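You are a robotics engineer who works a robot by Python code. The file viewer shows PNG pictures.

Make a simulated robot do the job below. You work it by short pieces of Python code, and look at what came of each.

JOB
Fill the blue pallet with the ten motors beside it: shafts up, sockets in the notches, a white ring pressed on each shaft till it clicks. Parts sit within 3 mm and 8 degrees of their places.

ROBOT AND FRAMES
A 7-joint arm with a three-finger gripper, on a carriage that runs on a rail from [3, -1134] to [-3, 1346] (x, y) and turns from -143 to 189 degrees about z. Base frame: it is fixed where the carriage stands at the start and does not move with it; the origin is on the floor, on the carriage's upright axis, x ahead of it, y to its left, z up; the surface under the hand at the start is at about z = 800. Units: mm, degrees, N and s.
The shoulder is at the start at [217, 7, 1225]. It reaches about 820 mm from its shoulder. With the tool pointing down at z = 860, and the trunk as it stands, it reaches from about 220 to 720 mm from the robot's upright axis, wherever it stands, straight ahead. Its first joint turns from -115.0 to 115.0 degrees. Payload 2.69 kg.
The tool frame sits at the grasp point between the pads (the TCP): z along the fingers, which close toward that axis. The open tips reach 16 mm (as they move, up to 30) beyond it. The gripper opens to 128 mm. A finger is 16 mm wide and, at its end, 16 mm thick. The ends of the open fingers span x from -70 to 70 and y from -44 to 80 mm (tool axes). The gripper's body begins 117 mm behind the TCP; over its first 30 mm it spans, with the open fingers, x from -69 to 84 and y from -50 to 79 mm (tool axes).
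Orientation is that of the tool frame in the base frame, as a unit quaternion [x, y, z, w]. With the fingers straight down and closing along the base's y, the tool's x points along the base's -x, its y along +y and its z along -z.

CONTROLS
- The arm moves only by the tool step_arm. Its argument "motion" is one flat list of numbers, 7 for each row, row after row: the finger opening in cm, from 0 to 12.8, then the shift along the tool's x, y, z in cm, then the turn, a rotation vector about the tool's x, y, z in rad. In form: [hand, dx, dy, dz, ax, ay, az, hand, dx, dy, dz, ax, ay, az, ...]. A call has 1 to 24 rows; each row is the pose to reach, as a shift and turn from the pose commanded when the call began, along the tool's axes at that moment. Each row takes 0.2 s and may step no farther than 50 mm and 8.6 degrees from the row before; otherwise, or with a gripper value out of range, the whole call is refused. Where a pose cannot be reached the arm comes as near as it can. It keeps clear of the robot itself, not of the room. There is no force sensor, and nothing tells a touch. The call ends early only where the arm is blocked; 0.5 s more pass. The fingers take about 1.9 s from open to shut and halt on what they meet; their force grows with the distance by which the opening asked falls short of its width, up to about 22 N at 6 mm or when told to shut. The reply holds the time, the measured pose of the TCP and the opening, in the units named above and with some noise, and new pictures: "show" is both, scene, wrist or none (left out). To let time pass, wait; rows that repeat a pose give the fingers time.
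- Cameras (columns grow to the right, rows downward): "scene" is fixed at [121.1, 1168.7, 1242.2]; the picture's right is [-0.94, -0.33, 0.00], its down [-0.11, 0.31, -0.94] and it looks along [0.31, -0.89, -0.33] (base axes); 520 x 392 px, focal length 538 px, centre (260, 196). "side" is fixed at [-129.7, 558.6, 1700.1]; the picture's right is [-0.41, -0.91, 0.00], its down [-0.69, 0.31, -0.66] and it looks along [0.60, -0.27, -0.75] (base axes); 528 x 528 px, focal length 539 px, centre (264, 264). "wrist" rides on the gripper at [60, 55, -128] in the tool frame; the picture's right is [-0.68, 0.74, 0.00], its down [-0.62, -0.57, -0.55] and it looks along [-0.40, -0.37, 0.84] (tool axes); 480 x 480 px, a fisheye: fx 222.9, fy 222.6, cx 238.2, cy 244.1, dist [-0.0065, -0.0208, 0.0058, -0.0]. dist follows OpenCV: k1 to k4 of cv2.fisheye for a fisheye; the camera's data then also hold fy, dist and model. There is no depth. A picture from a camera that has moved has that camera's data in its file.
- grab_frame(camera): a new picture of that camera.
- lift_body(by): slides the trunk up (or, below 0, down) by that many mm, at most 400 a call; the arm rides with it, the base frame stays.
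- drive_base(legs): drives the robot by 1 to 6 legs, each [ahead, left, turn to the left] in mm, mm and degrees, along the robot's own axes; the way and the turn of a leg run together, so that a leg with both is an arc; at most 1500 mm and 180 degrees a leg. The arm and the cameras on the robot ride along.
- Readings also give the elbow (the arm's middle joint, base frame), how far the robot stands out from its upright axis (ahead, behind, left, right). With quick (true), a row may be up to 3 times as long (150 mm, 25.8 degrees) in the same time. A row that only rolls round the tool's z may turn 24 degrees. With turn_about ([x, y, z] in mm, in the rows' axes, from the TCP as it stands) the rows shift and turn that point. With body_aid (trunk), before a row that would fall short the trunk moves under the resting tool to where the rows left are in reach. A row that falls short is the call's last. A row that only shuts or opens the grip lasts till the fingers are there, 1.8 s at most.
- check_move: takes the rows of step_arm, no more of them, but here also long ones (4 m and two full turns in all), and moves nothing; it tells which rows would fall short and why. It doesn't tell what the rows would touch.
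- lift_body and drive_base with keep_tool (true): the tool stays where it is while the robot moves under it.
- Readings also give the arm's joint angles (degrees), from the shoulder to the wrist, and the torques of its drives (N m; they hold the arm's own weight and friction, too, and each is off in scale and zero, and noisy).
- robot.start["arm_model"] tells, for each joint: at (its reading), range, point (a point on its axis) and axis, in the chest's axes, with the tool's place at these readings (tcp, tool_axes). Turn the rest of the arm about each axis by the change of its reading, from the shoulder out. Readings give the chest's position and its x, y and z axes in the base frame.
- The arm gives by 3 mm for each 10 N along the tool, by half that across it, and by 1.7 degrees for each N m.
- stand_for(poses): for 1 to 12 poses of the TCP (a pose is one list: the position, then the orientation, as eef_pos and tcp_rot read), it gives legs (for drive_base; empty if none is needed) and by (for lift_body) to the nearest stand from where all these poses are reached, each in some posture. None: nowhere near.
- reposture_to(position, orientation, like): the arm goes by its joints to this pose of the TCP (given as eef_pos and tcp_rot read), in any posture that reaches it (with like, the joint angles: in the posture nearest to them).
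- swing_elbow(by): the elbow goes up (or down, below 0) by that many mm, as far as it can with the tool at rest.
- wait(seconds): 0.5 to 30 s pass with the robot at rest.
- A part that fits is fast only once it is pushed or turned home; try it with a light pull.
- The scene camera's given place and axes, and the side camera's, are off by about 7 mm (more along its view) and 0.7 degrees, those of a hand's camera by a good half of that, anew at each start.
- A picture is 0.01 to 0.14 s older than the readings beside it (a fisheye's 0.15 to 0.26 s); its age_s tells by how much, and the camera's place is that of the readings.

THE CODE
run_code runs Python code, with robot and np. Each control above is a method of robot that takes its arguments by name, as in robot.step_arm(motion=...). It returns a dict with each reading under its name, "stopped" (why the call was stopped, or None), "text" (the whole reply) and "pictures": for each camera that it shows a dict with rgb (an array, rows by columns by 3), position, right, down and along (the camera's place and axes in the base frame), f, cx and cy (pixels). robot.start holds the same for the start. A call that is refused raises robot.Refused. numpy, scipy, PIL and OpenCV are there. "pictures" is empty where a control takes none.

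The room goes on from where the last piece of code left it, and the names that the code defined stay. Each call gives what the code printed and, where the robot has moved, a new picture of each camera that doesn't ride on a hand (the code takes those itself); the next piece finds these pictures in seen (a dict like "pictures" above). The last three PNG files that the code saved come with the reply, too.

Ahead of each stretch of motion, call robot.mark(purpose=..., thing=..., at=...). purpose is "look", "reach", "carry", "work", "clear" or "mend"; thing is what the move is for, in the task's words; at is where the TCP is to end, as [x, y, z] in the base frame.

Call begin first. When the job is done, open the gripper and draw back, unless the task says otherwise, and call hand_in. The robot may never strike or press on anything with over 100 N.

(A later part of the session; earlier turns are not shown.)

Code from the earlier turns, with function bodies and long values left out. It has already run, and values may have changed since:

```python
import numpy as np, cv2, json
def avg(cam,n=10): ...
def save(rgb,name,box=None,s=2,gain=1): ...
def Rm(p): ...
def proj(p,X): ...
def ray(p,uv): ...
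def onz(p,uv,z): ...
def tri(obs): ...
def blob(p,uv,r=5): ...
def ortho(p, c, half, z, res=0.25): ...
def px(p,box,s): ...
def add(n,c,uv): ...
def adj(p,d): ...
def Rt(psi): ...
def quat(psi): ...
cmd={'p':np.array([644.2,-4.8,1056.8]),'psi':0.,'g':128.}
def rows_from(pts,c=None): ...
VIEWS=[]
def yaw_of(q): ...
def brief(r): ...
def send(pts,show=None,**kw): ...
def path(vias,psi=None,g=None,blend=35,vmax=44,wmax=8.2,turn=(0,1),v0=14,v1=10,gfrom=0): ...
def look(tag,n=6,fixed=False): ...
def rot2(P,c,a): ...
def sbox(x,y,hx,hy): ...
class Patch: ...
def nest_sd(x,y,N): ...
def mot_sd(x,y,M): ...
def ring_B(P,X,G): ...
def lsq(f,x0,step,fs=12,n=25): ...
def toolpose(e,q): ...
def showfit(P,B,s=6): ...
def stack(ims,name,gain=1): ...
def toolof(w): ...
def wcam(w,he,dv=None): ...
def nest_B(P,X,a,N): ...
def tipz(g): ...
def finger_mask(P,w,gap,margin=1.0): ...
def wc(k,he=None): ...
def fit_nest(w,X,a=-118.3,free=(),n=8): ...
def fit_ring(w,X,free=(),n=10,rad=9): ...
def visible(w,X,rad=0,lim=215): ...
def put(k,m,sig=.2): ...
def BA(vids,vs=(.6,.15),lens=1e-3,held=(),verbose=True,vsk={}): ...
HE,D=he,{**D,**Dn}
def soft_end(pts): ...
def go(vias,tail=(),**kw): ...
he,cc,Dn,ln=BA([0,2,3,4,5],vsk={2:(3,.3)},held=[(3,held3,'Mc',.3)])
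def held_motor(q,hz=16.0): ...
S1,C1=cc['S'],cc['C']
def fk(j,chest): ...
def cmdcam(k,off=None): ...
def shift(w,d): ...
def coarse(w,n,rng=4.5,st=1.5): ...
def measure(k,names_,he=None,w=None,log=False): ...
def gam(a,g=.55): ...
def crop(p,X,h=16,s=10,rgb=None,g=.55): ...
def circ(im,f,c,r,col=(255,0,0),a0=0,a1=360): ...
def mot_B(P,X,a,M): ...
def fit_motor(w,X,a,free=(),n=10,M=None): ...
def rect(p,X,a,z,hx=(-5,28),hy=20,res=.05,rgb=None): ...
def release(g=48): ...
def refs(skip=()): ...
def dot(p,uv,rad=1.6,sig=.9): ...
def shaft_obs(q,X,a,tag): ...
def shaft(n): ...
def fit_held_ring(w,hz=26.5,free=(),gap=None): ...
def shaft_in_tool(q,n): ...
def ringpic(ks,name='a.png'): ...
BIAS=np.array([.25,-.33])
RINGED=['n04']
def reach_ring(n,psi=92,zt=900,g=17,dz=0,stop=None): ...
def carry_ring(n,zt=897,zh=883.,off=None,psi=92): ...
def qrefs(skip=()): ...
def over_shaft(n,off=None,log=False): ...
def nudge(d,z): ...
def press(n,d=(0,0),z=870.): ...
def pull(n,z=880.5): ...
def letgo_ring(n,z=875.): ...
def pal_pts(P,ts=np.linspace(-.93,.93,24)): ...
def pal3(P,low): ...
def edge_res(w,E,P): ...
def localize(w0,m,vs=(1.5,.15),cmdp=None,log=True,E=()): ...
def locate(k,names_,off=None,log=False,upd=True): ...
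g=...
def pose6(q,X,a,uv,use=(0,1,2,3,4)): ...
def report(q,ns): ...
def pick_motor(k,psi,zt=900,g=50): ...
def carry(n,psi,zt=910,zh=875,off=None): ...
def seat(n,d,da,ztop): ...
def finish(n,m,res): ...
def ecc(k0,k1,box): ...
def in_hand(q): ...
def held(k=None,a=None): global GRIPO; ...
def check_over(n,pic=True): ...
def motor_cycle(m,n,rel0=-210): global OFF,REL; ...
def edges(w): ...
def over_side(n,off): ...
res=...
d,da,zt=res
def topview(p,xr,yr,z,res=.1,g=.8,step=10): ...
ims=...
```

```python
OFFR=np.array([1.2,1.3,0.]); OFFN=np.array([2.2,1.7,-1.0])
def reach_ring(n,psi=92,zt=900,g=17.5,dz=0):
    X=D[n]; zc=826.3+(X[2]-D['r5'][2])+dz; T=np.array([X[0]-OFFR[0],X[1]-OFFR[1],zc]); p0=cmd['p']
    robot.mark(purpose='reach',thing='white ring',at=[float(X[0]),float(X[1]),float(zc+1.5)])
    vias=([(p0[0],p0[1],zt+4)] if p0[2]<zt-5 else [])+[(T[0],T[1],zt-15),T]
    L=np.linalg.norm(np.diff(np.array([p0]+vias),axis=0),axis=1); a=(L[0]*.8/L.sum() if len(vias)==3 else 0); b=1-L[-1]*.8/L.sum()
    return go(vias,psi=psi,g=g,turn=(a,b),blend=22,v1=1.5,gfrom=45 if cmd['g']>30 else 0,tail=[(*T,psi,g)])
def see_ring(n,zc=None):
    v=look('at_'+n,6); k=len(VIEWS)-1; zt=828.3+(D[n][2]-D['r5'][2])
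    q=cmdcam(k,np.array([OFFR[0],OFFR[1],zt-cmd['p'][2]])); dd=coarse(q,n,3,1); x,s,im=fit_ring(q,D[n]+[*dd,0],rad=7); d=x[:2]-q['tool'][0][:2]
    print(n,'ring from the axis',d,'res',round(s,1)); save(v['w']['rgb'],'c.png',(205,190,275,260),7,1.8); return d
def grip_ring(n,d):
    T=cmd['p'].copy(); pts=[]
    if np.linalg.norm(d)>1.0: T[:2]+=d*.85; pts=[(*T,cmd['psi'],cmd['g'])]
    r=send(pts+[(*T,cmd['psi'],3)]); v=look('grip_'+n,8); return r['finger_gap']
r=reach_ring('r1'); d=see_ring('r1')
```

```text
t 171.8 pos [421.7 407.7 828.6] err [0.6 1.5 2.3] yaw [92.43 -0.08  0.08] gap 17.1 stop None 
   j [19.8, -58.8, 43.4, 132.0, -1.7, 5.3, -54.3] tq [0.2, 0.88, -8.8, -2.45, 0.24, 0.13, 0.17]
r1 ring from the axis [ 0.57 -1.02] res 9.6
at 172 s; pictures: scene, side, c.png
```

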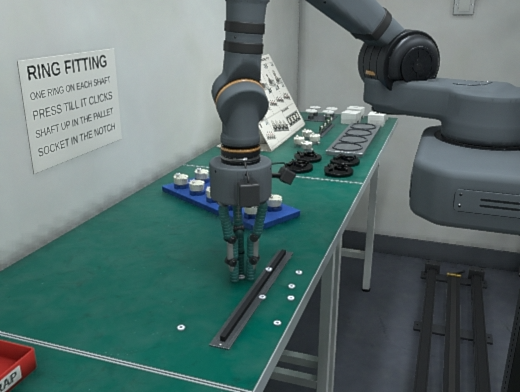

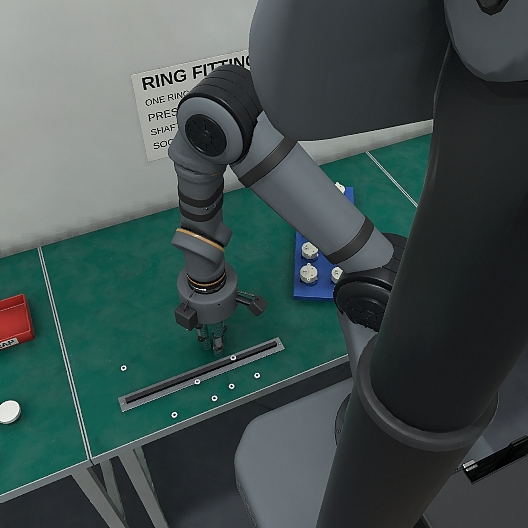

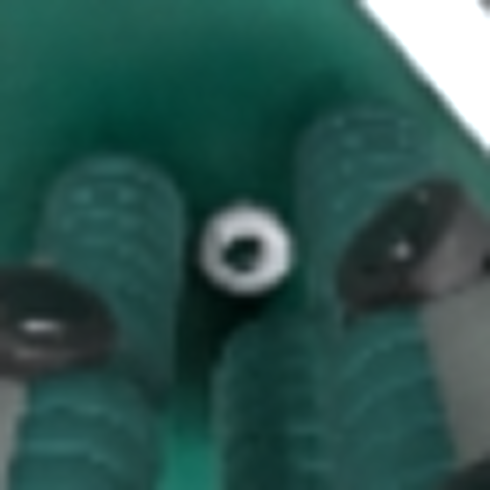

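```python
def grip_ring(n,d):
    T=cmd['p'].copy(); pts=[]
    if np.linalg.norm(d)>1.7: T[:2]+=d*.8; pts=[(*T,cmd['psi'],cmd['g'])]
    r=send(pts+[(*T,cmd['psi'],3)]); v=look('grip_'+n,8); return r['finger_gap']
BASEOFF=np.array([1.4,1.5,0.])
def to_shaft(n,zh=884.):
    X=shaft(n); T=np.array([X[0]-BIAS[0],X[1]-BIAS[1],zh])-OFFN; p0=cmd['p']
    robot.mark(purpose='carry',thing='white ring',at=[float(X[0]),float(X[1]),877.5])
    u=(T-p0)[:2]; u/=np.linalg.norm(u)
    go([(p0[0]+u[0]*6,p0[1]+u[1]*6,892),(T[0],T[1],903),T],blend=25,psi=92,v0=8,v1=1.5,tail=[(*T,92,3)])
    kg=len(VIEWS)-1; d,z,k=over_shaft(n,off=OFFN); ringpic([kg,k]); return d,z
gap=grip_ring('r1',d)
if 9<gap<10.8: d,z=to_shaft('n03')
```

```text
t 177.0 pos [421.  408.2 827.7] err [-0.1  2.   1.4] yaw [92.27 -0.24  0.09] gap 10.4 stop None 
   j [20.0, -58.9, 43.6, 131.9, -0.8, 5.1, -55.1] tq [1.56, 0.54, -10.36, -2.56, 0.17, 0.04, 0.2]
t 180.3 pos [666.1  86.3 886.2] err [0.7 1.6 1.2] yaw [92.27 -0.16  0.  ] gap 10.4 stop None 
   j [29.3, -14.6, 62.0, 59.6, -18.8, 68.6, -125.9] tq [1.16, -0.24, -18.53, -5.87, 0.35, 0.05, 0.29]
loc n 8 rms 0.39 edges 24 0.13 tool [667.82  86.25 883.91] tool-cmd [ 2.38  1.55 -1.09] rot [0.03 0.19 0.38]
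motor [ 664.03   79.   -118.41] res 10.6 shaft-axis (base) [ 0.13 -0.18] tool z 883.91
correction [-0.12  0.15]
at 180 s; pictures: scene, side, a.png
```

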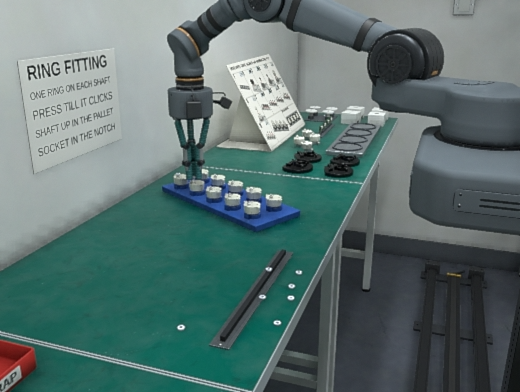

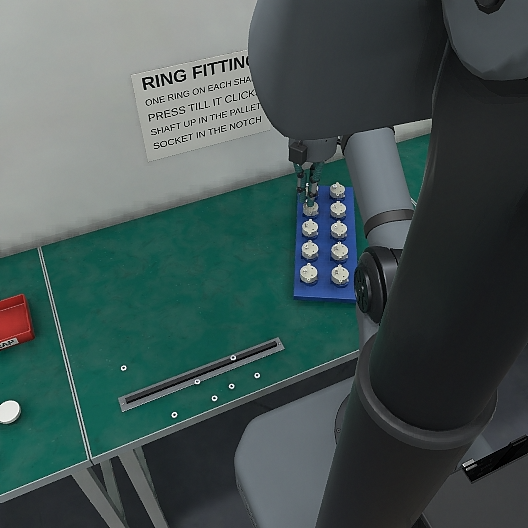

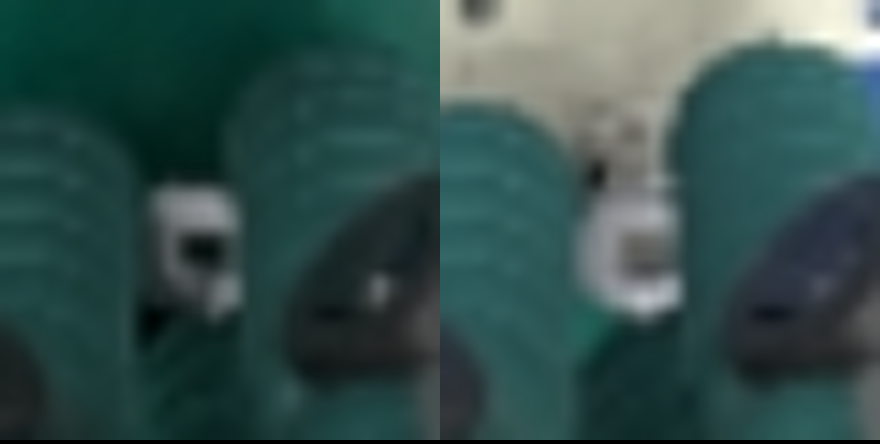

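```python
def press(n,d,ztrue,depth=6.5):
    p0=cmd['p'].copy(); x,y=p0[0]+d[0],p0[1]+d[1]; o=ztrue-p0[2]; z=877.3-depth-o
    robot.mark(purpose='work',thing='white ring',at=[float(x),float(y),877.])
    zs=[zz-o for zz in (882,880,878.3,876,873) if zz<ztrue-.7]+[z,z,z]
    r=send([(x,y,zz,cmd['psi'],3) for zz in zs])
    v=look('press_'+n,8,True); k=len(VIEWS)-1
    q=locate(k,qrefs([n]),off=np.array([OFFN[0],OFFN[1],877.0-z])); d,im=shaft_in_tool(q,n); return q['tool'][0][2],k
def pull(n,zp):
    p0=cmd['p'].copy(); k0=len(VIEWS)-1; z=zp+4.3
    r=send([(p0[0],p0[1],zz,cmd['psi'],3) for zz in (z-5,z-.5,z,z,z)])
    v=look('pull_'+n,8,True); k=len(VIEWS)-1
    q=locate(k,qrefs([n]),off=OFFN); dz=q['tool'][0][2]-VIEWS[k0]['q_']['tool'][0][2]; sh=ecc(k0,k,(222,188,256,212))
    print('tool rose',round(dz,1),'motor shift in picture',sh,'(a motor left behind would shift by',round(-dz*.55,1),'px)')
    ringpic([k0,k]); ims=[crop(C1,D['Q'+n],20,8,rgb=VIEWS[kk]['C'],g=1)[0] for kk in (k0,k)]; stack([np.concatenate(ims,1)],'b.png')
    return dz>2 and sh[1]>-.25*dz
def fit_it(n,d,z):
    zp,k=press(n,d,z)
    if zp<878.2: return pull(n,zp),zp
    print('HIGH'); ringpic([21,k]); return False,zp
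ok,zp=fit_it('n03',d,z); print(ok)
```

```text
t 182.0 pos [668.7  86.1 877.9] err [3.4 1.3 6. ] yaw [92.35 -0.17 -0.16] gap 10.0 stop None 
   j [29.3, -14.6, 63.1, 59.5, -18.4, 67.2, -125.4] tq [0.9, 0.1, -13.53, -4.5, 0.26, -0.1, 0.23]
loc n 8 rms 0.27 edges 22 0.12 tool [668.43  86.58 875.34] tool-cmd [3.11 1.73 3.45] rot [-0.05 -0.05  0.36]
motor [ 664.57   79.68 -117.06] res 11.6 shaft-axis (base) [-0.23  0.3 ] tool z 875.34
t 183.1 pos [667.   88.2 878.9] err [ 1.7  3.4 -0.7] yaw [92.27  0.   -0.  ] gap 10.0 stop None 
   j [29.2, -14.5, 62.6, 59.6, -18.6, 67.8, -125.6] tq [0.5, 0.07, -18.13, -6.28, 0.21, 0.17, 0.2]
loc n 8 rms 0.25 edges 23 0.13 tool [668.3   86.4  877.93] tool-cmd [ 2.98  1.55 -1.71] rot [0.01 0.04 0.35]
tool rose 2.6 motor shift in picture [0.38 0.16] (a motor left behind would shift by -1.4 px)
True
at 183 s; pictures: scene, side, a.png, b.png
```

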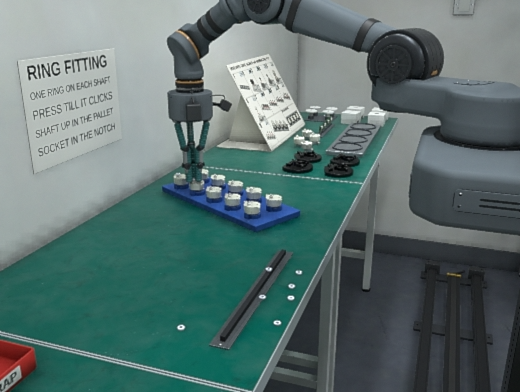

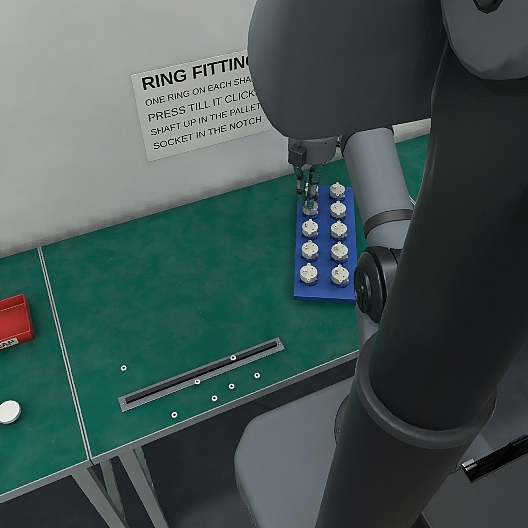

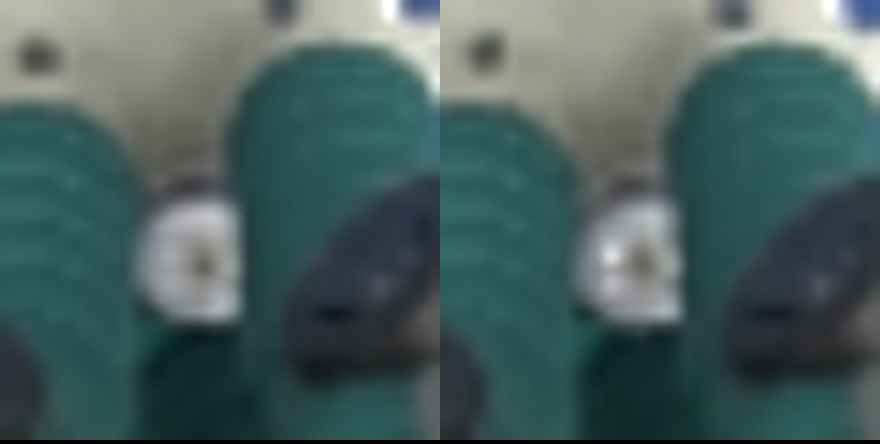

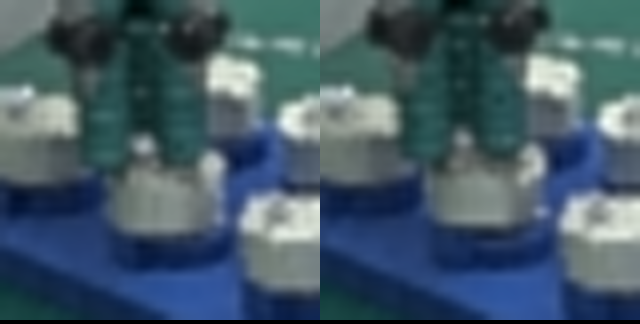

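```python
def letgo_ring(n,zp):
    p0=cmd['p'].copy(); ps=cmd['psi']; z=zp+.2
    r=send([(p0[0],p0[1],zz,ps,3) for zz in (z+1.8,z)])
    robot.mark(purpose='clear',thing='white ring',at=[float(p0[0]),float(p0[1]),900.])
    r=send([(p0[0],p0[1],z,ps,17.5)]); RINGED.append(n); return r
def next_ring(rn,n):
    reach_ring(rn); d=see_ring(rn)
    if np.linalg.norm(d)>3.2: print('RING OFF'); return None
    gap=grip_ring(rn,d)
    if not 9<gap<10.9: print('GAP'); ringpic([15,len(VIEWS)-1]); return None
    return to_shaft(n)
letgo_ring('n03',zp); OFFR=np.array([0.9,1.8,0.]); OFFN=np.array([2.4,1.6,-1.0])
res=next_ring('r6','n13')
```

```text
t 183.8 pos [667.3  87.1 877.6] err [2.  2.3 2.1] yaw [92.27 -0.16  0.  ] gap 10.0 stop None 
   j [29.2, -14.5, 63.0, 59.5, -18.4, 67.3, -125.5] tq [0.96, -0.08, -17.29, -5.46, 0.29, -0.02, 0.26]
t 184.4 pos [667.8  85.9 876.3] err [2.5 1.1 0.8] yaw [92.27  0.   -0.  ] gap 17.6 stop None 
   j [29.3, -14.6, 63.0, 59.7, -18.3, 67.1, -125.4] tq [0.74, 0.05, -18.52, -6.16, 0.27, 0.12, 0.23]
t 187.9 pos [333.  357.3 829.5] err [0.6 0.6 3.2] yaw [92.27 -0.16  0.  ] gap 17.4 stop None 
   j [45.5, -93.5, 42.3, 139.7, 1.3, -2.4, -44.5] tq [0.85, 0.12, -9.84, -2.02, 0.15, 0.07, 0.26]
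r6 ring from the axis [-0.35  0.01] res 10.0
t 188.9 pos [333.7 357.7 828.3] err [1.3 1.  2. ] yaw [92.27  0.   -0.  ] gap 10.1 stop None 
   j [45.5, -93.5, 42.4, 139.8, 1.5, -2.5, -44.5] tq [0.88, -0.58, -10.47, -1.96, 0.25, 0.07, 0.19]
t 192.4 pos [636.2  31.5 884.7] err [ 1.8  2.3 -0.3] yaw [92.27 -0.   -0.16] gap 10.1 stop None 
   j [43.0, -25.2, 61.3, 60.7, -18.7, 68.0, -128.8] tq [1.0, -0.29, -18.04, -5.93, 0.29, 0.04, 0.25]
loc n 7 rms 0.22 edges 29 0.24 tool [636.78  31.65 883.81] tool-cmd [ 2.4   2.43 -1.19] rot [ 0.06 -0.01  0.48]
motor [ 633.43   23.92 -119.23] res 10.9 shaft-axis (base) [ 0.57 -0.73] tool z 883.81
correction [ 0.32 -0.4 ]
at 192 s; pictures: scene, side, c.png, a.png
```

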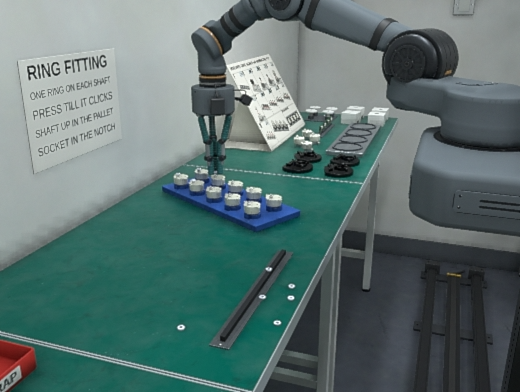

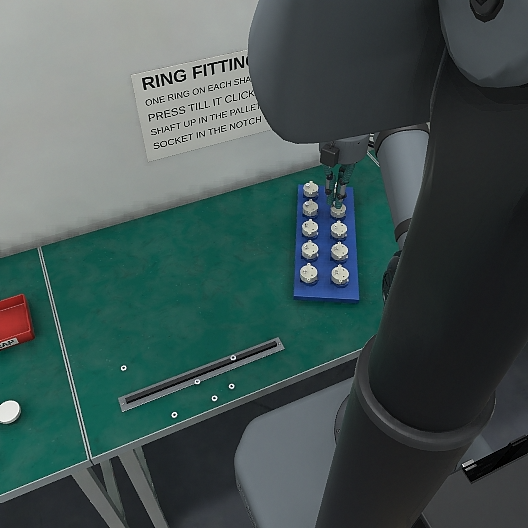

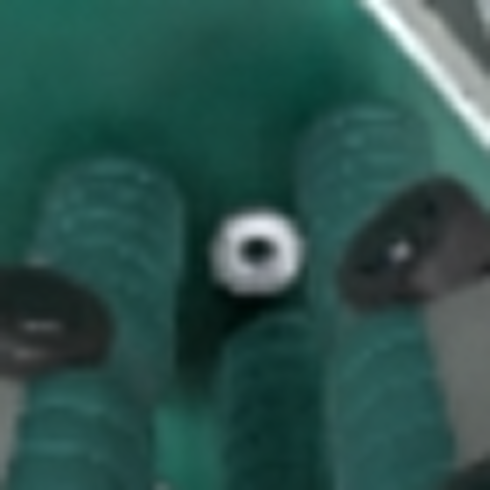

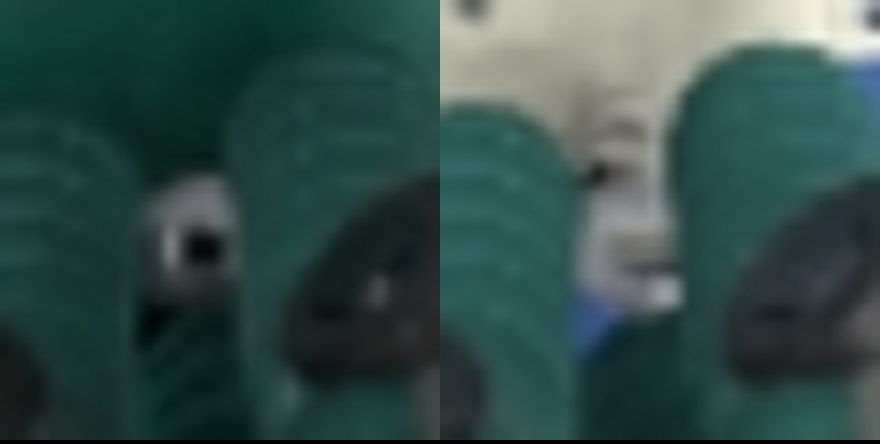

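```python
d,z=res
ok,zp=fit_it('n13',d*.8,z); print(ok)
```

```text
t 194.1 pos [636.1  31.  878.5] err [1.5 2.1 6.5] yaw [92.27 -0.25 -0.24] gap 10.1 stop None 
   j [42.9, -25.0, 62.4, 60.3, -18.3, 66.9, -128.5] tq [0.36, 0.11, -12.4, -4.24, 0.23, 0.0, 0.2]
loc n 7 rms 0.22 edges 27 0.24 tool [637.42  31.   876.52] tool-cmd [2.77 2.1  4.53] rot [-0.03 -0.15  0.48]
motor [ 634.11   23.81 -120.56] res 11.3 shaft-axis (base) [ 0.72 -0.24] tool z 876.52
t 195.2 pos [635.9  31.6 882. ] err [1.3 2.7 1.2] yaw [92.27  0.   -0.  ] gap 10.1 stop None 
   j [42.8, -24.9, 61.9, 60.5, -18.6, 67.6, -128.8] tq [0.55, -0.06, -18.12, -6.3, 0.24, 0.18, 0.2]
loc n 7 rms 0.19 edges 28 0.22 tool [637.34  31.05 879.54] tool-cmd [ 2.7   2.16 -1.28] rot [0.04 0.05 0.5 ]
tool rose 3.0 motor shift in picture [-0.08  0.11] (a motor left behind would shift by -1.7 px)
True
at 195 s; pictures: scene, side, a.png, b.png
```

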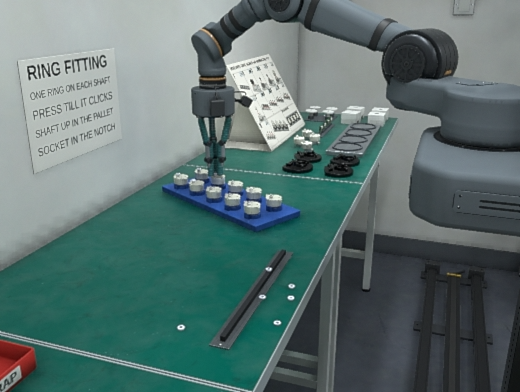

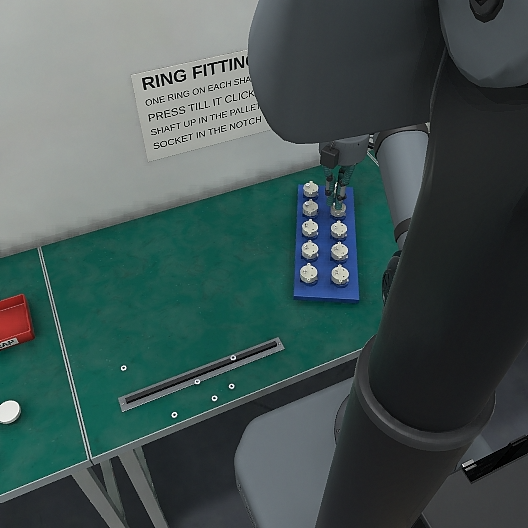

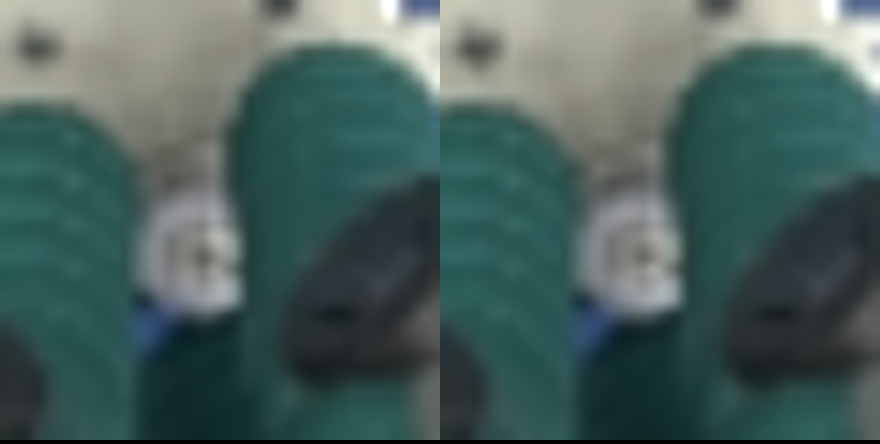

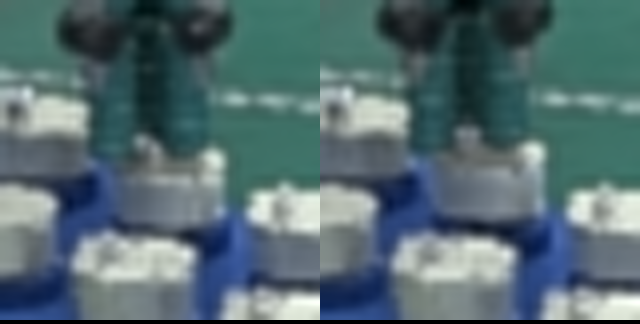

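```python
letgo_ring('n13',zp); OFFR=np.array([0.9,1.6,0.]); OFFN=np.array([2.5,1.9,-1.1])
res=next_ring('r7','n02')
```

```text
t 195.8 pos [636.4  31.1 878.3] err [1.8 2.2 1.6] yaw [92.27 -0.   -0.16] gap 10.1 stop None 
   j [42.6, -24.7, 62.4, 60.1, -18.6, 67.5, -128.7] tq [0.12, -0.29, -16.99, -5.82, 0.38, -0.09, 0.26]
t 196.6 pos [637.7  30.4 876.6] err [ 3.1  1.5 -0.1] yaw [92.27 -0.   -0.16] gap 17.0 stop None 
   j [42.7, -24.7, 62.5, 60.1, -18.5, 67.3, -128.7] tq [0.27, 0.05, -18.02, -6.31, 0.25, 0.22, 0.22]
t 200.3 pos [330.8 410.4 827.9] err [0.1 1.7 1.6] yaw [92.27  0.   -0.  ] gap 17.0 stop None 
   j [46.3, -101.5, 44.0, 129.1, -2.0, 8.0, -39.1] tq [1.09, 0.13, -11.28, -2.7, 0.2, -0.13, 0.21]
r7 ring from the axis [0.29 0.05] res 11.2
t 201.3 pos [331.2 409.2 827.2] err [0.5 0.5 0.9] yaw [92.11  0.   -0.  ] gap 10.2 stop None 
   j [46.5, -101.6, 44.1, 129.2, -2.2, 7.7, -38.7] tq [0.27, -0.8, -11.01, -3.04, 0.36, -0.07, 0.21]
t 204.6 pos [608.8 118.2 886. ] err [1.9 2.1 0.9] yaw [92.27  0.   -0.  ] gap 10.2 stop None 
   j [45.6, -38.2, 52.5, 80.4, -14.5, 55.0, -114.2] tq [1.21, -0.34, -16.88, -5.51, 0.32, 0.08, 0.26]
loc n 9 rms 0.43 edges 27 0.14 tool [610.13 118.41 884.86] tool-cmd [ 3.24  2.33 -0.24] rot [0.08 0.18 0.37]
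motor [ 605.65  110.63 -119.77] res 11.2 shaft-axis (base) [-0.4  -0.82] tool z 884.86
correction [-0.65 -0.49]
at 205 s; pictures: scene, side, c.png, a.png
```

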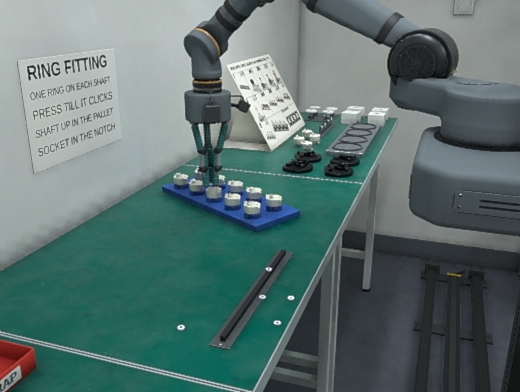

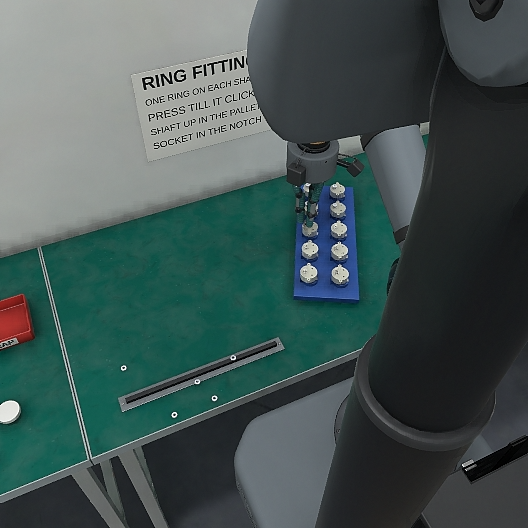

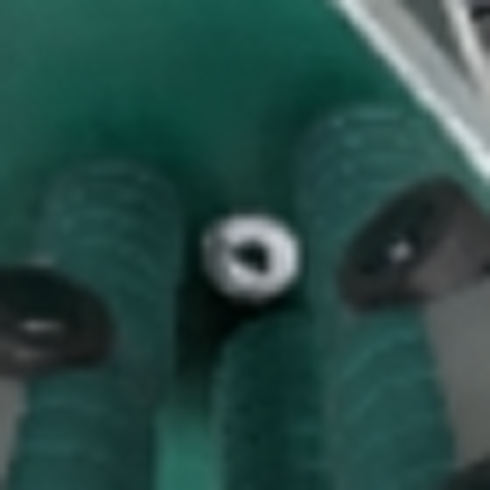

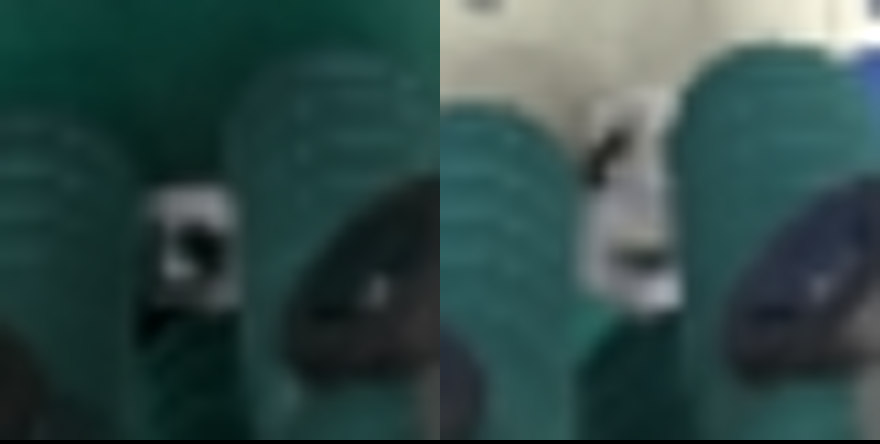

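```python
def align_and_fit(n,res):
    d,z=res
    for i in range(2):
        if np.linalg.norm(d)<.65: break
        o=z-cmd['p'][2]; nudge(d*.9,min(cmd['p'][2],881.8-o)); d,z,k=over_shaft(n,off=OFFN)
    if np.linalg.norm(d)>.8: print('NOT ALIGNED'); return False,None
    return fit_it(n,d*.7,z)
ok,zp=align_and_fit('n02',res); print(ok)
```

```text
t 205.3 pos [607.7 118.2 882.4] err [1.4 2.6 0.4] yaw [92.11  0.   -0.  ] gap 10.2 stop None 
   j [45.8, -38.3, 52.9, 80.6, -14.3, 54.3, -114.1] tq [0.27, 0.3, -16.8, -5.7, 0.26, 0.22, 0.19]
loc n 9 rms 0.26 edges 27 0.08 tool [608.57 118.18 882.43] tool-cmd [2.26 2.55 0.39] rot [0.05 0.05 0.4 ]
motor [ 605.59  110.66 -120.1 ] res 10.8 shaft-axis (base) [ 1.08 -0.58] tool z 882.43
correction [ 0.83 -0.25]
t 206.0 pos [608.4 119.  882.1] err [1.3 3.6 0.7] yaw [92.27  0.   -0.  ] gap 10.2 stop None 
   j [45.8, -38.3, 53.0, 80.6, -14.3, 54.1, -114.1] tq [0.82, 0.12, -16.85, -5.51, 0.2, 0.18, 0.22]
loc n 9 rms 0.26 edges 26 0.11 tool [609.04 117.3  880.19] tool-cmd [ 1.99  1.89 -1.22] rot [0.08 0.03 0.38]
motor [ 605.51  110.63 -118.66] res 10.6 shaft-axis (base) [0.34 0.36] tool z 880.19
correction [0.09 0.69]
t 207.3 pos [608.6 118.7 875.4] err [1.5 2.8 3.4] yaw [92.27 -0.16  0.  ] gap 10.2 stop None 
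   j [45.7, -38.3, 53.7, 80.5, -14.0, 53.2, -113.7] tq [0.51, -0.29, -11.88, -4.13, 0.41, -0.14, 0.2]
loc n 9 rms 0.31 edges 26 0.11 tool [609.23 117.49 876.32] tool-cmd [2.11 1.6  4.3 ] rot [ 0.05 -0.07  0.31]
motor [ 605.94  110.33 -121.18] res 11.2 shaft-axis (base) [ 0.85 -0.29] tool z 876.32
t 208.4 pos [610.1 118.7 880. ] err [ 3.   2.8 -0.6] yaw [92.43  0.   -0.  ] gap 10.2 stop None 
   j [45.6, -38.1, 53.2, 80.6, -14.2, 53.9, -114.0] tq [0.73, -0.07, -16.95, -5.48, 0.26, 0.24, 0.2]
loc n 9 rms 0.28 edges 26 0.08 tool [609.75 117.5  878.76] tool-cmd [ 2.63  1.61 -1.85] rot [0.05 0.02 0.35]
tool rose 2.4 motor shift in picture [ 0.42 -0.03] (a motor left behind would shift by -1.3 px)
True
at 208 s; pictures: scene, side, a.png, b.png
```

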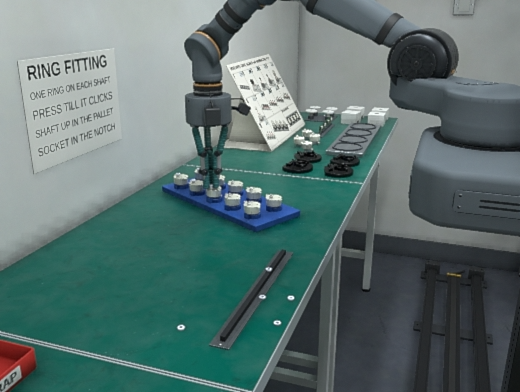

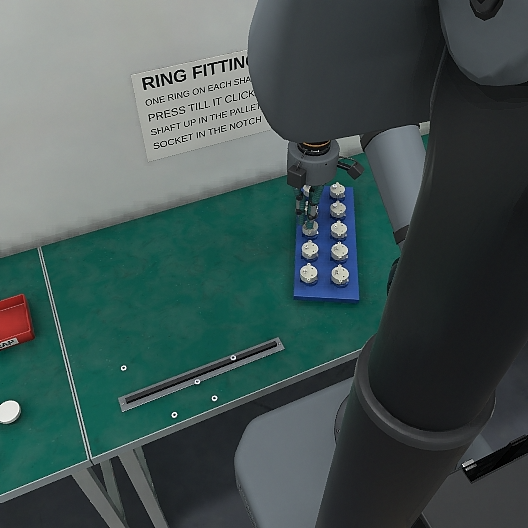

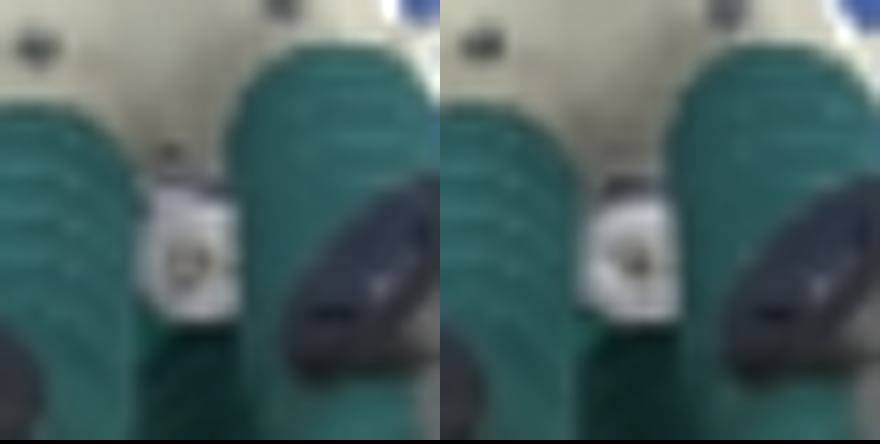

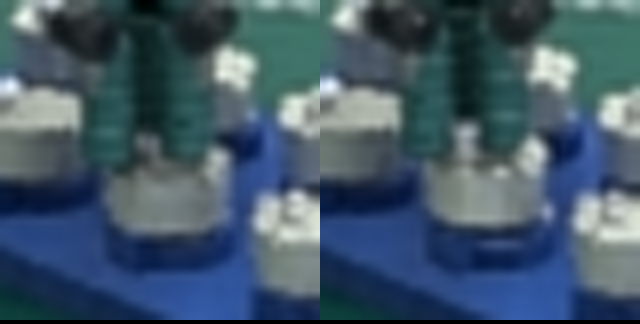

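```python
letgo_ring('n02',zp); OFFR=np.array([0.8,1.6,0.]); OFFN=np.array([2.4,2.0,-1.0])
res=next_ring('r2','n12')
```

```text
t 209.0 pos [608.8 118.5 876.9] err [1.7 2.6 0.4] yaw [92.27  0.   -0.  ] gap 10.2 stop None 
   j [45.6, -38.1, 53.6, 80.6, -14.1, 53.4, -113.9] tq [0.91, -0.31, -15.38, -5.18, 0.36, 0.08, 0.25]
t 209.6 pos [609.5 117.6 875.9] err [ 2.4  1.7 -0.6] yaw [92.27  0.   -0.  ] gap 17.2 stop None 
   j [45.7, -38.2, 53.7, 80.6, -14.0, 53.2, -113.8] tq [0.68, 0.21, -16.76, -5.88, 0.21, 0.18, 0.2]
t 212.5 pos [381.1 387.9 841.1] err [2.1 2.6 3.1] yaw [92.43 -0.32  0.17] gap 16.9 stop None 
   j [46.6, -91.6, 42.2, 125.8, -3.9, 13.6, -50.2] tq [1.05, 0.2, -8.49, -1.94, 0.26, 0.39, 0.31]
r2 ring from the axis [-1.43 -0.38] res 8.7
t 213.3 pos [380.9 387.3 840.1] err [1.9 2.  2.1] yaw [92.11 -0.57  0.09] gap 10.1 stop None 
   j [46.8, -92.0, 42.2, 126.0, -4.9, 13.1, -48.8] tq [-0.19, -1.48, -9.76, -2.57, 0.52, 0.11, 0.33]
t 216.6 pos [577.9  62.4 884. ] err [ 2.2  2.6 -1. ] yaw [92.27 -0.32  0.01] gap 10.1 stop None 
   j [51.7, -37.9, 50.6, 85.0, -13.2, 51.3, -119.8] tq [0.57, 0.07, -16.35, -5.5, 0.34, 0.08, 0.22]
loc n 7 rms 0.26 edges 30 0.24 tool [578.7   62.23 884.  ] tool-cmd [ 2.98  2.47 -1.  ] rot [ 0.05 -0.16  0.47]
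motor [ 574.95   54.76 -117.93] res 10.7 shaft-axis (base) [-0.06 -0.38] tool z 884.0
correction [-0.31 -0.05]
at 217 s; pictures: scene, side, c.png, a.png
```

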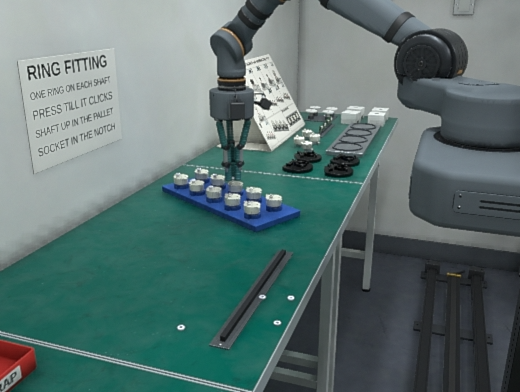

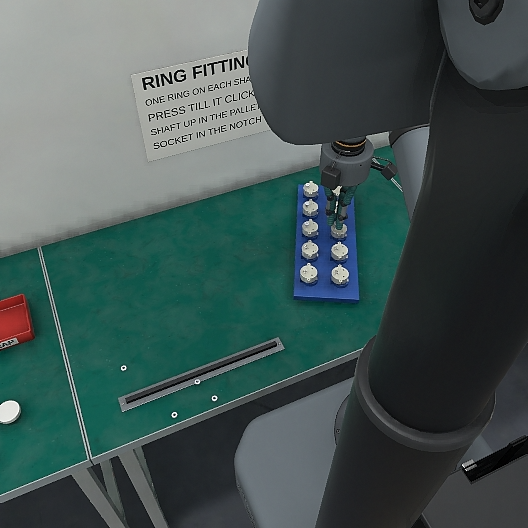

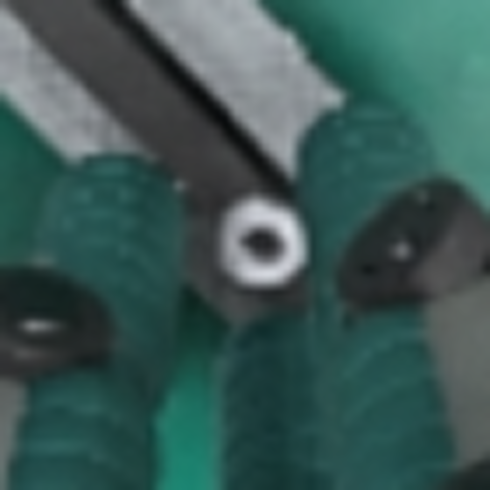

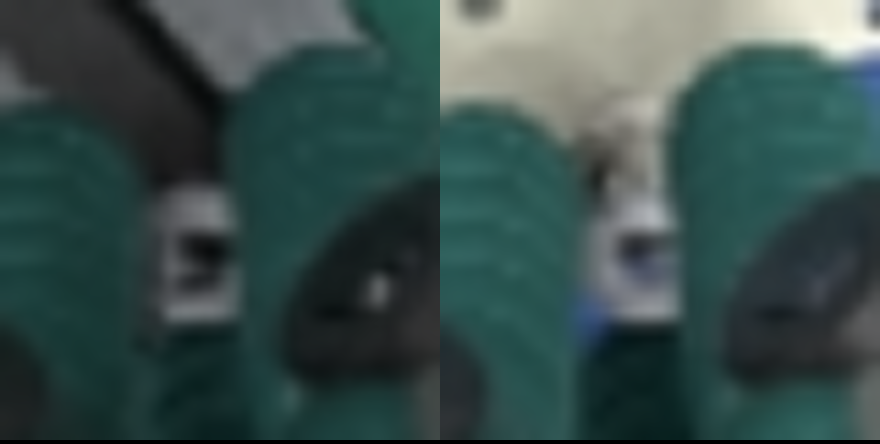

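```python
tags=[v['tag'] for v in VIEWS]; ks=[tags.index(t) for t in ('ring_near_n04','ring_n14','ring_n03','ring_n13','ring_n02','ring_n12')]
for kk in ks[1:]:
    print(tags[kk],VIEWS[kk]['gap'],[ (nm,ecc(ks[0],kk,b).round(2)) for nm,b in (('left',(205,230,221,244)),('right',(251,220,268,236)),('far',(240,318,256,336)))])
ims=[cv2.resize(np.asarray(VIEWS[kk]['w']['rgb'][212:242,230:254],np.float32),None,fx=10,fy=10,interpolation=cv2.INTER_CUBIC)*1.5 for kk in ks]
for im in ims: im[200,::4]=(255,0,0); im[85,::4]=(255,0,0)
g=[cv2.resize(np.asarray(VIEWS[tags.index(t)]['w']['rgb'][212:242,230:254],np.float32),None,fx=10,fy=10,interpolation=cv2.INTER_CUBIC)*2.2 for t in ('grip_r5','grip_r3','grip_r1','grip_r6','grip_r7','grip_r2')]
for im in g: im[200,::4]=(255,0,0); im[85,::4]=(255,0,0)
stack([np.concatenate(ims,1),np.concatenate(g,1)],'a.png')
save(VIEWS[-1]['w']['rgb'],'b.png',(180,180,310,350),5,1.6)
```

```text
ring_n14 9.9 [('left', array([-0.02, -0.23], dtype=float32)), ('right', array([ 0.05, -0.1 ], dtype=float32)), ('far', array([-0.03,  0.05], dtype=float32))]
ring_n03 10.4 [('left', array([-0.31,  0.04], dtype=float32)), ('right', array([ 0.25, -0.05], dtype=float32)), ('far', array([-0.35,  0.04], dtype=float32))]
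ring_n13 10.1 [('left', array([-0.35, -0.16], dtype=float32)), ('right', array([-0.02,  0.18], dtype=float32)), ('far', array([ 0.02, -0.13], dtype=float32))]
Traceback (most recent call last):
  File "code90", line 4, in <module>
    print(tags[kk],VIEWS[kk]['gap'],[ (nm,ecc(ks[0],kk,b).round(2)) for nm,b in (('left',(205,230,221,244)),('right',(251,220,268,236)),('far',(240,318,256,336)))])
                                          ~~~^^^^^^^^^^^^
  File "code70", line 8, in ecc
    M=np.eye(2,3,dtype=np.float32); return cv2.findTransformECC(a,b,M,cv2.MOTION_TRANSLATION,(3,60,1e-5),None,1)[1][:,2]
                                           ~~~~~~~~~~~~~~~~~~~~^^^^^^^^^^^^^^^^^^^^^^^^^^^^^^^^^^^^^^^^^^^^^^^^^
cv2.error: OpenCV(4.12.0) /io/opencv/modules/video/src/ecc.cpp:589: error: (-7:Iterations do not converge) The algorithm stopped before its convergence. The correlation is going to be minimized. Images may be uncorrelated or non-overlapped in function 'findTransformECC'
at 217 s; pictures: none, as the robot has not moved
```

```python
_ecc=ecc
def ecc(k0,k1,b):
    try: return _ecc(k0,k1,b)
    except cv2.error: return np.array([np.nan,np.nan])
for kk in ks[4:]:
    print(tags[kk],VIEWS[kk]['gap'],[ (nm,ecc(ks[0],kk,b).round(2)) for nm,b in (('left',(205,230,221,244)),('right',(251,220,268,236)),('far',(240,318,256,336)))])
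ims=[cv2.resize(np.asarray(VIEWS[kk]['w']['rgb'][212:242,230:254],np.float32),None,fx=10,fy=10,interpolation=cv2.INTER_CUBIC)*1.5 for kk in ks]
for im in ims: im[200,::4]=(255,0,0); im[85,::4]=(255,0,0)
g=[cv2.resize(np.asarray(VIEWS[tags.index(t)]['w']['rgb'][212:242,230:254],np.float32),None,fx=10,fy=10,interpolation=cv2.INTER_CUBIC)*2.2 for t in ('grip_r5','grip_r3','grip_r1','grip_r6','grip_r7','grip_r2')]
for im in g: im[200,::4]=(255,0,0); im[85,::4]=(255,0,0)
stack([np.concatenate(ims,1),np.concatenate(g,1)],'a.png')
C=avg('scene',10); im,f=crop(C1,VIEWS[-1]['q_']['tool'][0]-[0,0,28],14,24,rgb=C['rgb'],g=.9); circ(im,f,VIEWS[-1]['q_']['tool'][0]-[0,0,26.5],5.1); save(im,'b.png',None,1)
```

```text
ring_n02 10.2 [('left', array([nan, nan])), ('right', array([ 0.12, -0.  ], dtype=float32)), ('far', array([-0.37,  0.04], dtype=float32))]
ring_n12 10.1 [('left', array([-0.26, -0.17], dtype=float32)), ('right', array([-0.27,  0.3 ], dtype=float32)), ('far', array([-0.39,  0.01], dtype=float32))]
at 217 s; pictures: a.png, b.png
```

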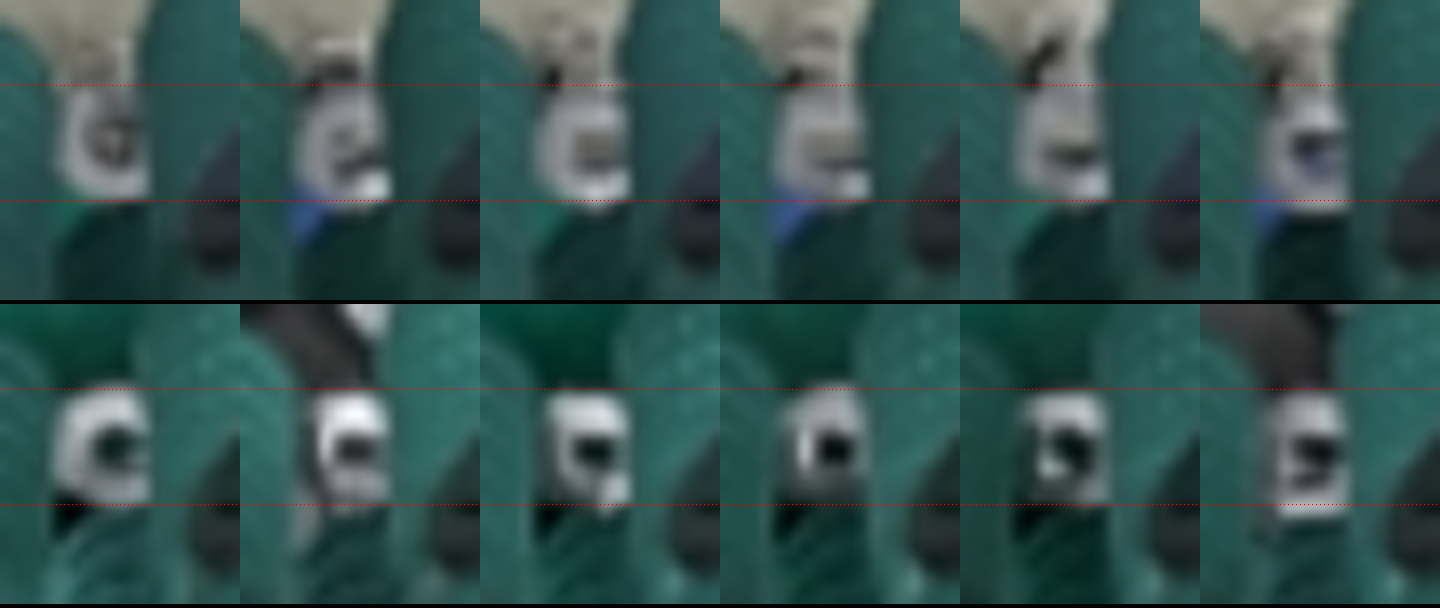

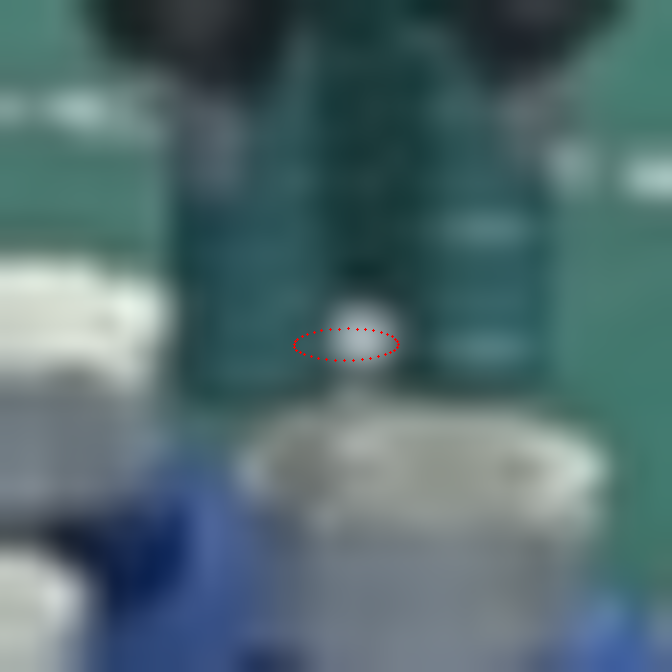

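```python
d,z=res
zp,k=press('n12',np.array([-.4,-.2]),z,depth=8)
if zp<877.5: ok=pull('n12',zp); print(ok)
else: ringpic([21,k])
```

```text
t 218.3 pos [576.6  61.5 875.8] err [1.3 1.9 5.5] yaw [92.27 -0.64  0.17] gap 10.1 stop None 
   j [51.7, -37.9, 51.9, 85.0, -12.7, 49.8, -119.5] tq [0.55, 0.11, -11.0, -3.87, 0.21, -0.07, 0.2]
loc n 7 rms 0.25 edges 30 0.24 tool [578.79  61.36 875.15] tool-cmd [3.46 1.8  4.86] rot [-0.02 -0.34  0.47]
motor [ 575.17   54.45 -116.81] res 9.8 shaft-axis (base) [-0.15  0.28] tool z 875.15
t 219.4 pos [578.6  61.5 879.7] err [3.3 1.9 0.2] yaw [92.43 -0.32  0.17] gap 10.1 stop None 
   j [51.6, -37.7, 51.3, 85.0, -13.0, 50.6, -119.8] tq [0.44, 0.14, -16.09, -5.84, 0.21, 0.14, 0.2]
loc n 7 rms 0.24 edges 30 0.48 tool [578.84  61.41 878.51] tool-cmd [ 3.52  1.85 -0.94] rot [ 0.02 -0.05  0.5 ]
tool rose 3.4 motor shift in picture [-0.42  0.41] (a motor left behind would shift by -1.8 px)
True
at 219 s; pictures: scene, side, a.png, b.png
```

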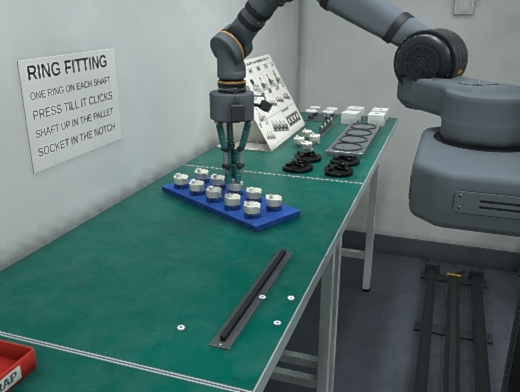

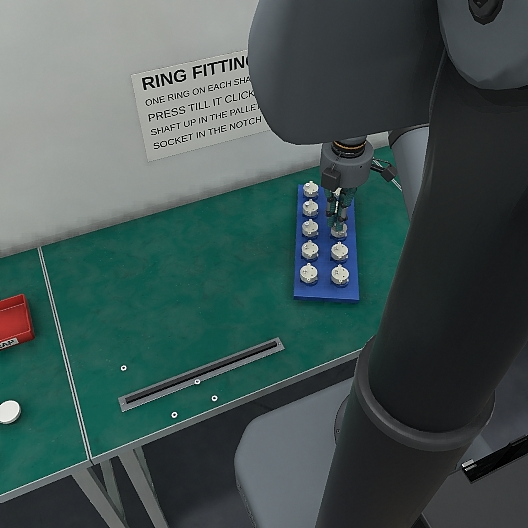

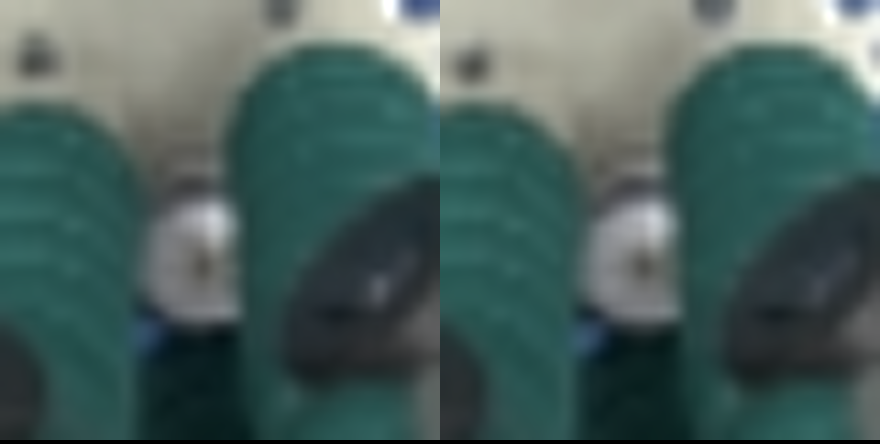

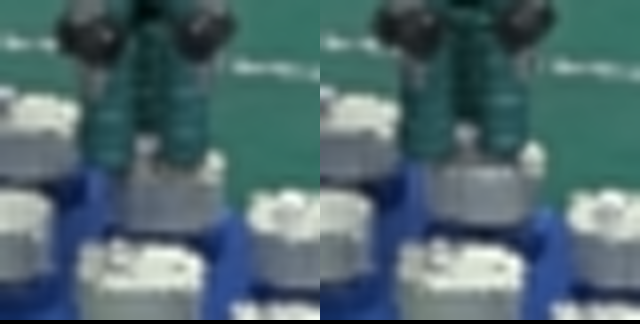

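```python
def next_ring(rn,n,psi=92):
    reach_ring(rn,psi=psi); d=see_ring(rn)
    if np.linalg.norm(d)>3.2: print('RING OFF'); return None
    gap=grip_ring(rn,d)
    if not 9<gap<10.9: print('GAP'); ringpic([15,len(VIEWS)-1]); return None
    return to_shaft(n)
def to_shaft(n,zh=884.):
    X=shaft(n); T=np.array([X[0]-BIAS[0],X[1]-BIAS[1],zh])-OFFN; p0=cmd['p']
    robot.mark(purpose='carry',thing='white ring',at=[float(X[0]),float(X[1]),877.5])
    u=(T-p0)[:2]; u/=np.linalg.norm(u)
    go([(p0[0]+u[0]*6,p0[1]+u[1]*6,892),(T[0],T[1],903),T],blend=25,psi=92,turn=(.08,.88),v0=8,v1=1.5,tail=[(*T,92,3)])
    kg=len(VIEWS)-1; d,z,k=over_shaft(n,off=OFFN); ringpic([kg,k]); return d,z
letgo_ring('n12',zp); OFFR=np.array([0.9,1.6,0.]); OFFN=np.array([2.7,2.1,-1.0])
res=next_ring('r8','n01',psi=45)
```

```text
t 220.2 pos [576.9  62.1 876.8] err [1.6 2.5 1.4] yaw [92.27 -0.32  0.17] gap 10.1 stop None 
   j [51.7, -37.8, 51.7, 85.1, -12.8, 49.9, -119.6] tq [0.27, 0.59, -15.06, -5.37, 0.13, 0.21, 0.2]
t 221.0 pos [576.2  61.3 874.4] err [ 0.9  1.7 -1. ] yaw [92.27 -0.24  0.09] gap 17.2 stop None 
   j [51.7, -37.8, 51.8, 85.2, -12.7, 49.7, -119.5] tq [0.63, -0.08, -16.22, -5.22, 0.31, 0.08, 0.27]
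t 224.4 pos [323.8 447.6 828.9] err [2.6 2.  2.6] yaw [45.39  0.09  0.21] gap 16.9 stop None 
   j [40.9, -101.9, 45.3, 125.7, -2.0, 10.3, 12.4] tq [0.69, 0.15, -10.74, -2.76, 0.16, 0.03, 0.22]
r8 ring from the axis [-0.47 -0.34] res 9.3
t 225.2 pos [323.7 447.7 828.3] err [2.5 2.1 2. ] yaw [45.39  0.04  0.11] gap 10.1 stop None 
   j [40.9, -101.9, 45.4, 125.8, -2.4, 10.2, 13.0] tq [0.17, -0.11, -11.37, -3.14, 0.23, -0.02, 0.29]
t 228.3 pos [549.8 148.9 885.1] err [1.9 1.9 0.1] yaw [92.43  0.17  0.16] gap 10.1 stop None 
   j [51.5, -49.0, 44.9, 98.9, -10.6, 42.2, -106.0] tq [1.13, -0.53, -15.3, -4.77, 0.26, 0.05, 0.26]
loc n 9 rms 0.44 edges 33 0.13 tool [549.77 149.3  884.45] tool-cmd [ 1.9   2.28 -0.55] rot [0.07 0.22 0.58]
motor [ 546.64  141.66 -117.41] res 11.4 shaft-axis (base) [ 0.67 -0.53] tool z 884.45
correction [ 0.42 -0.2 ]
at 228 s; pictures: scene, side, c.png, a.png
```

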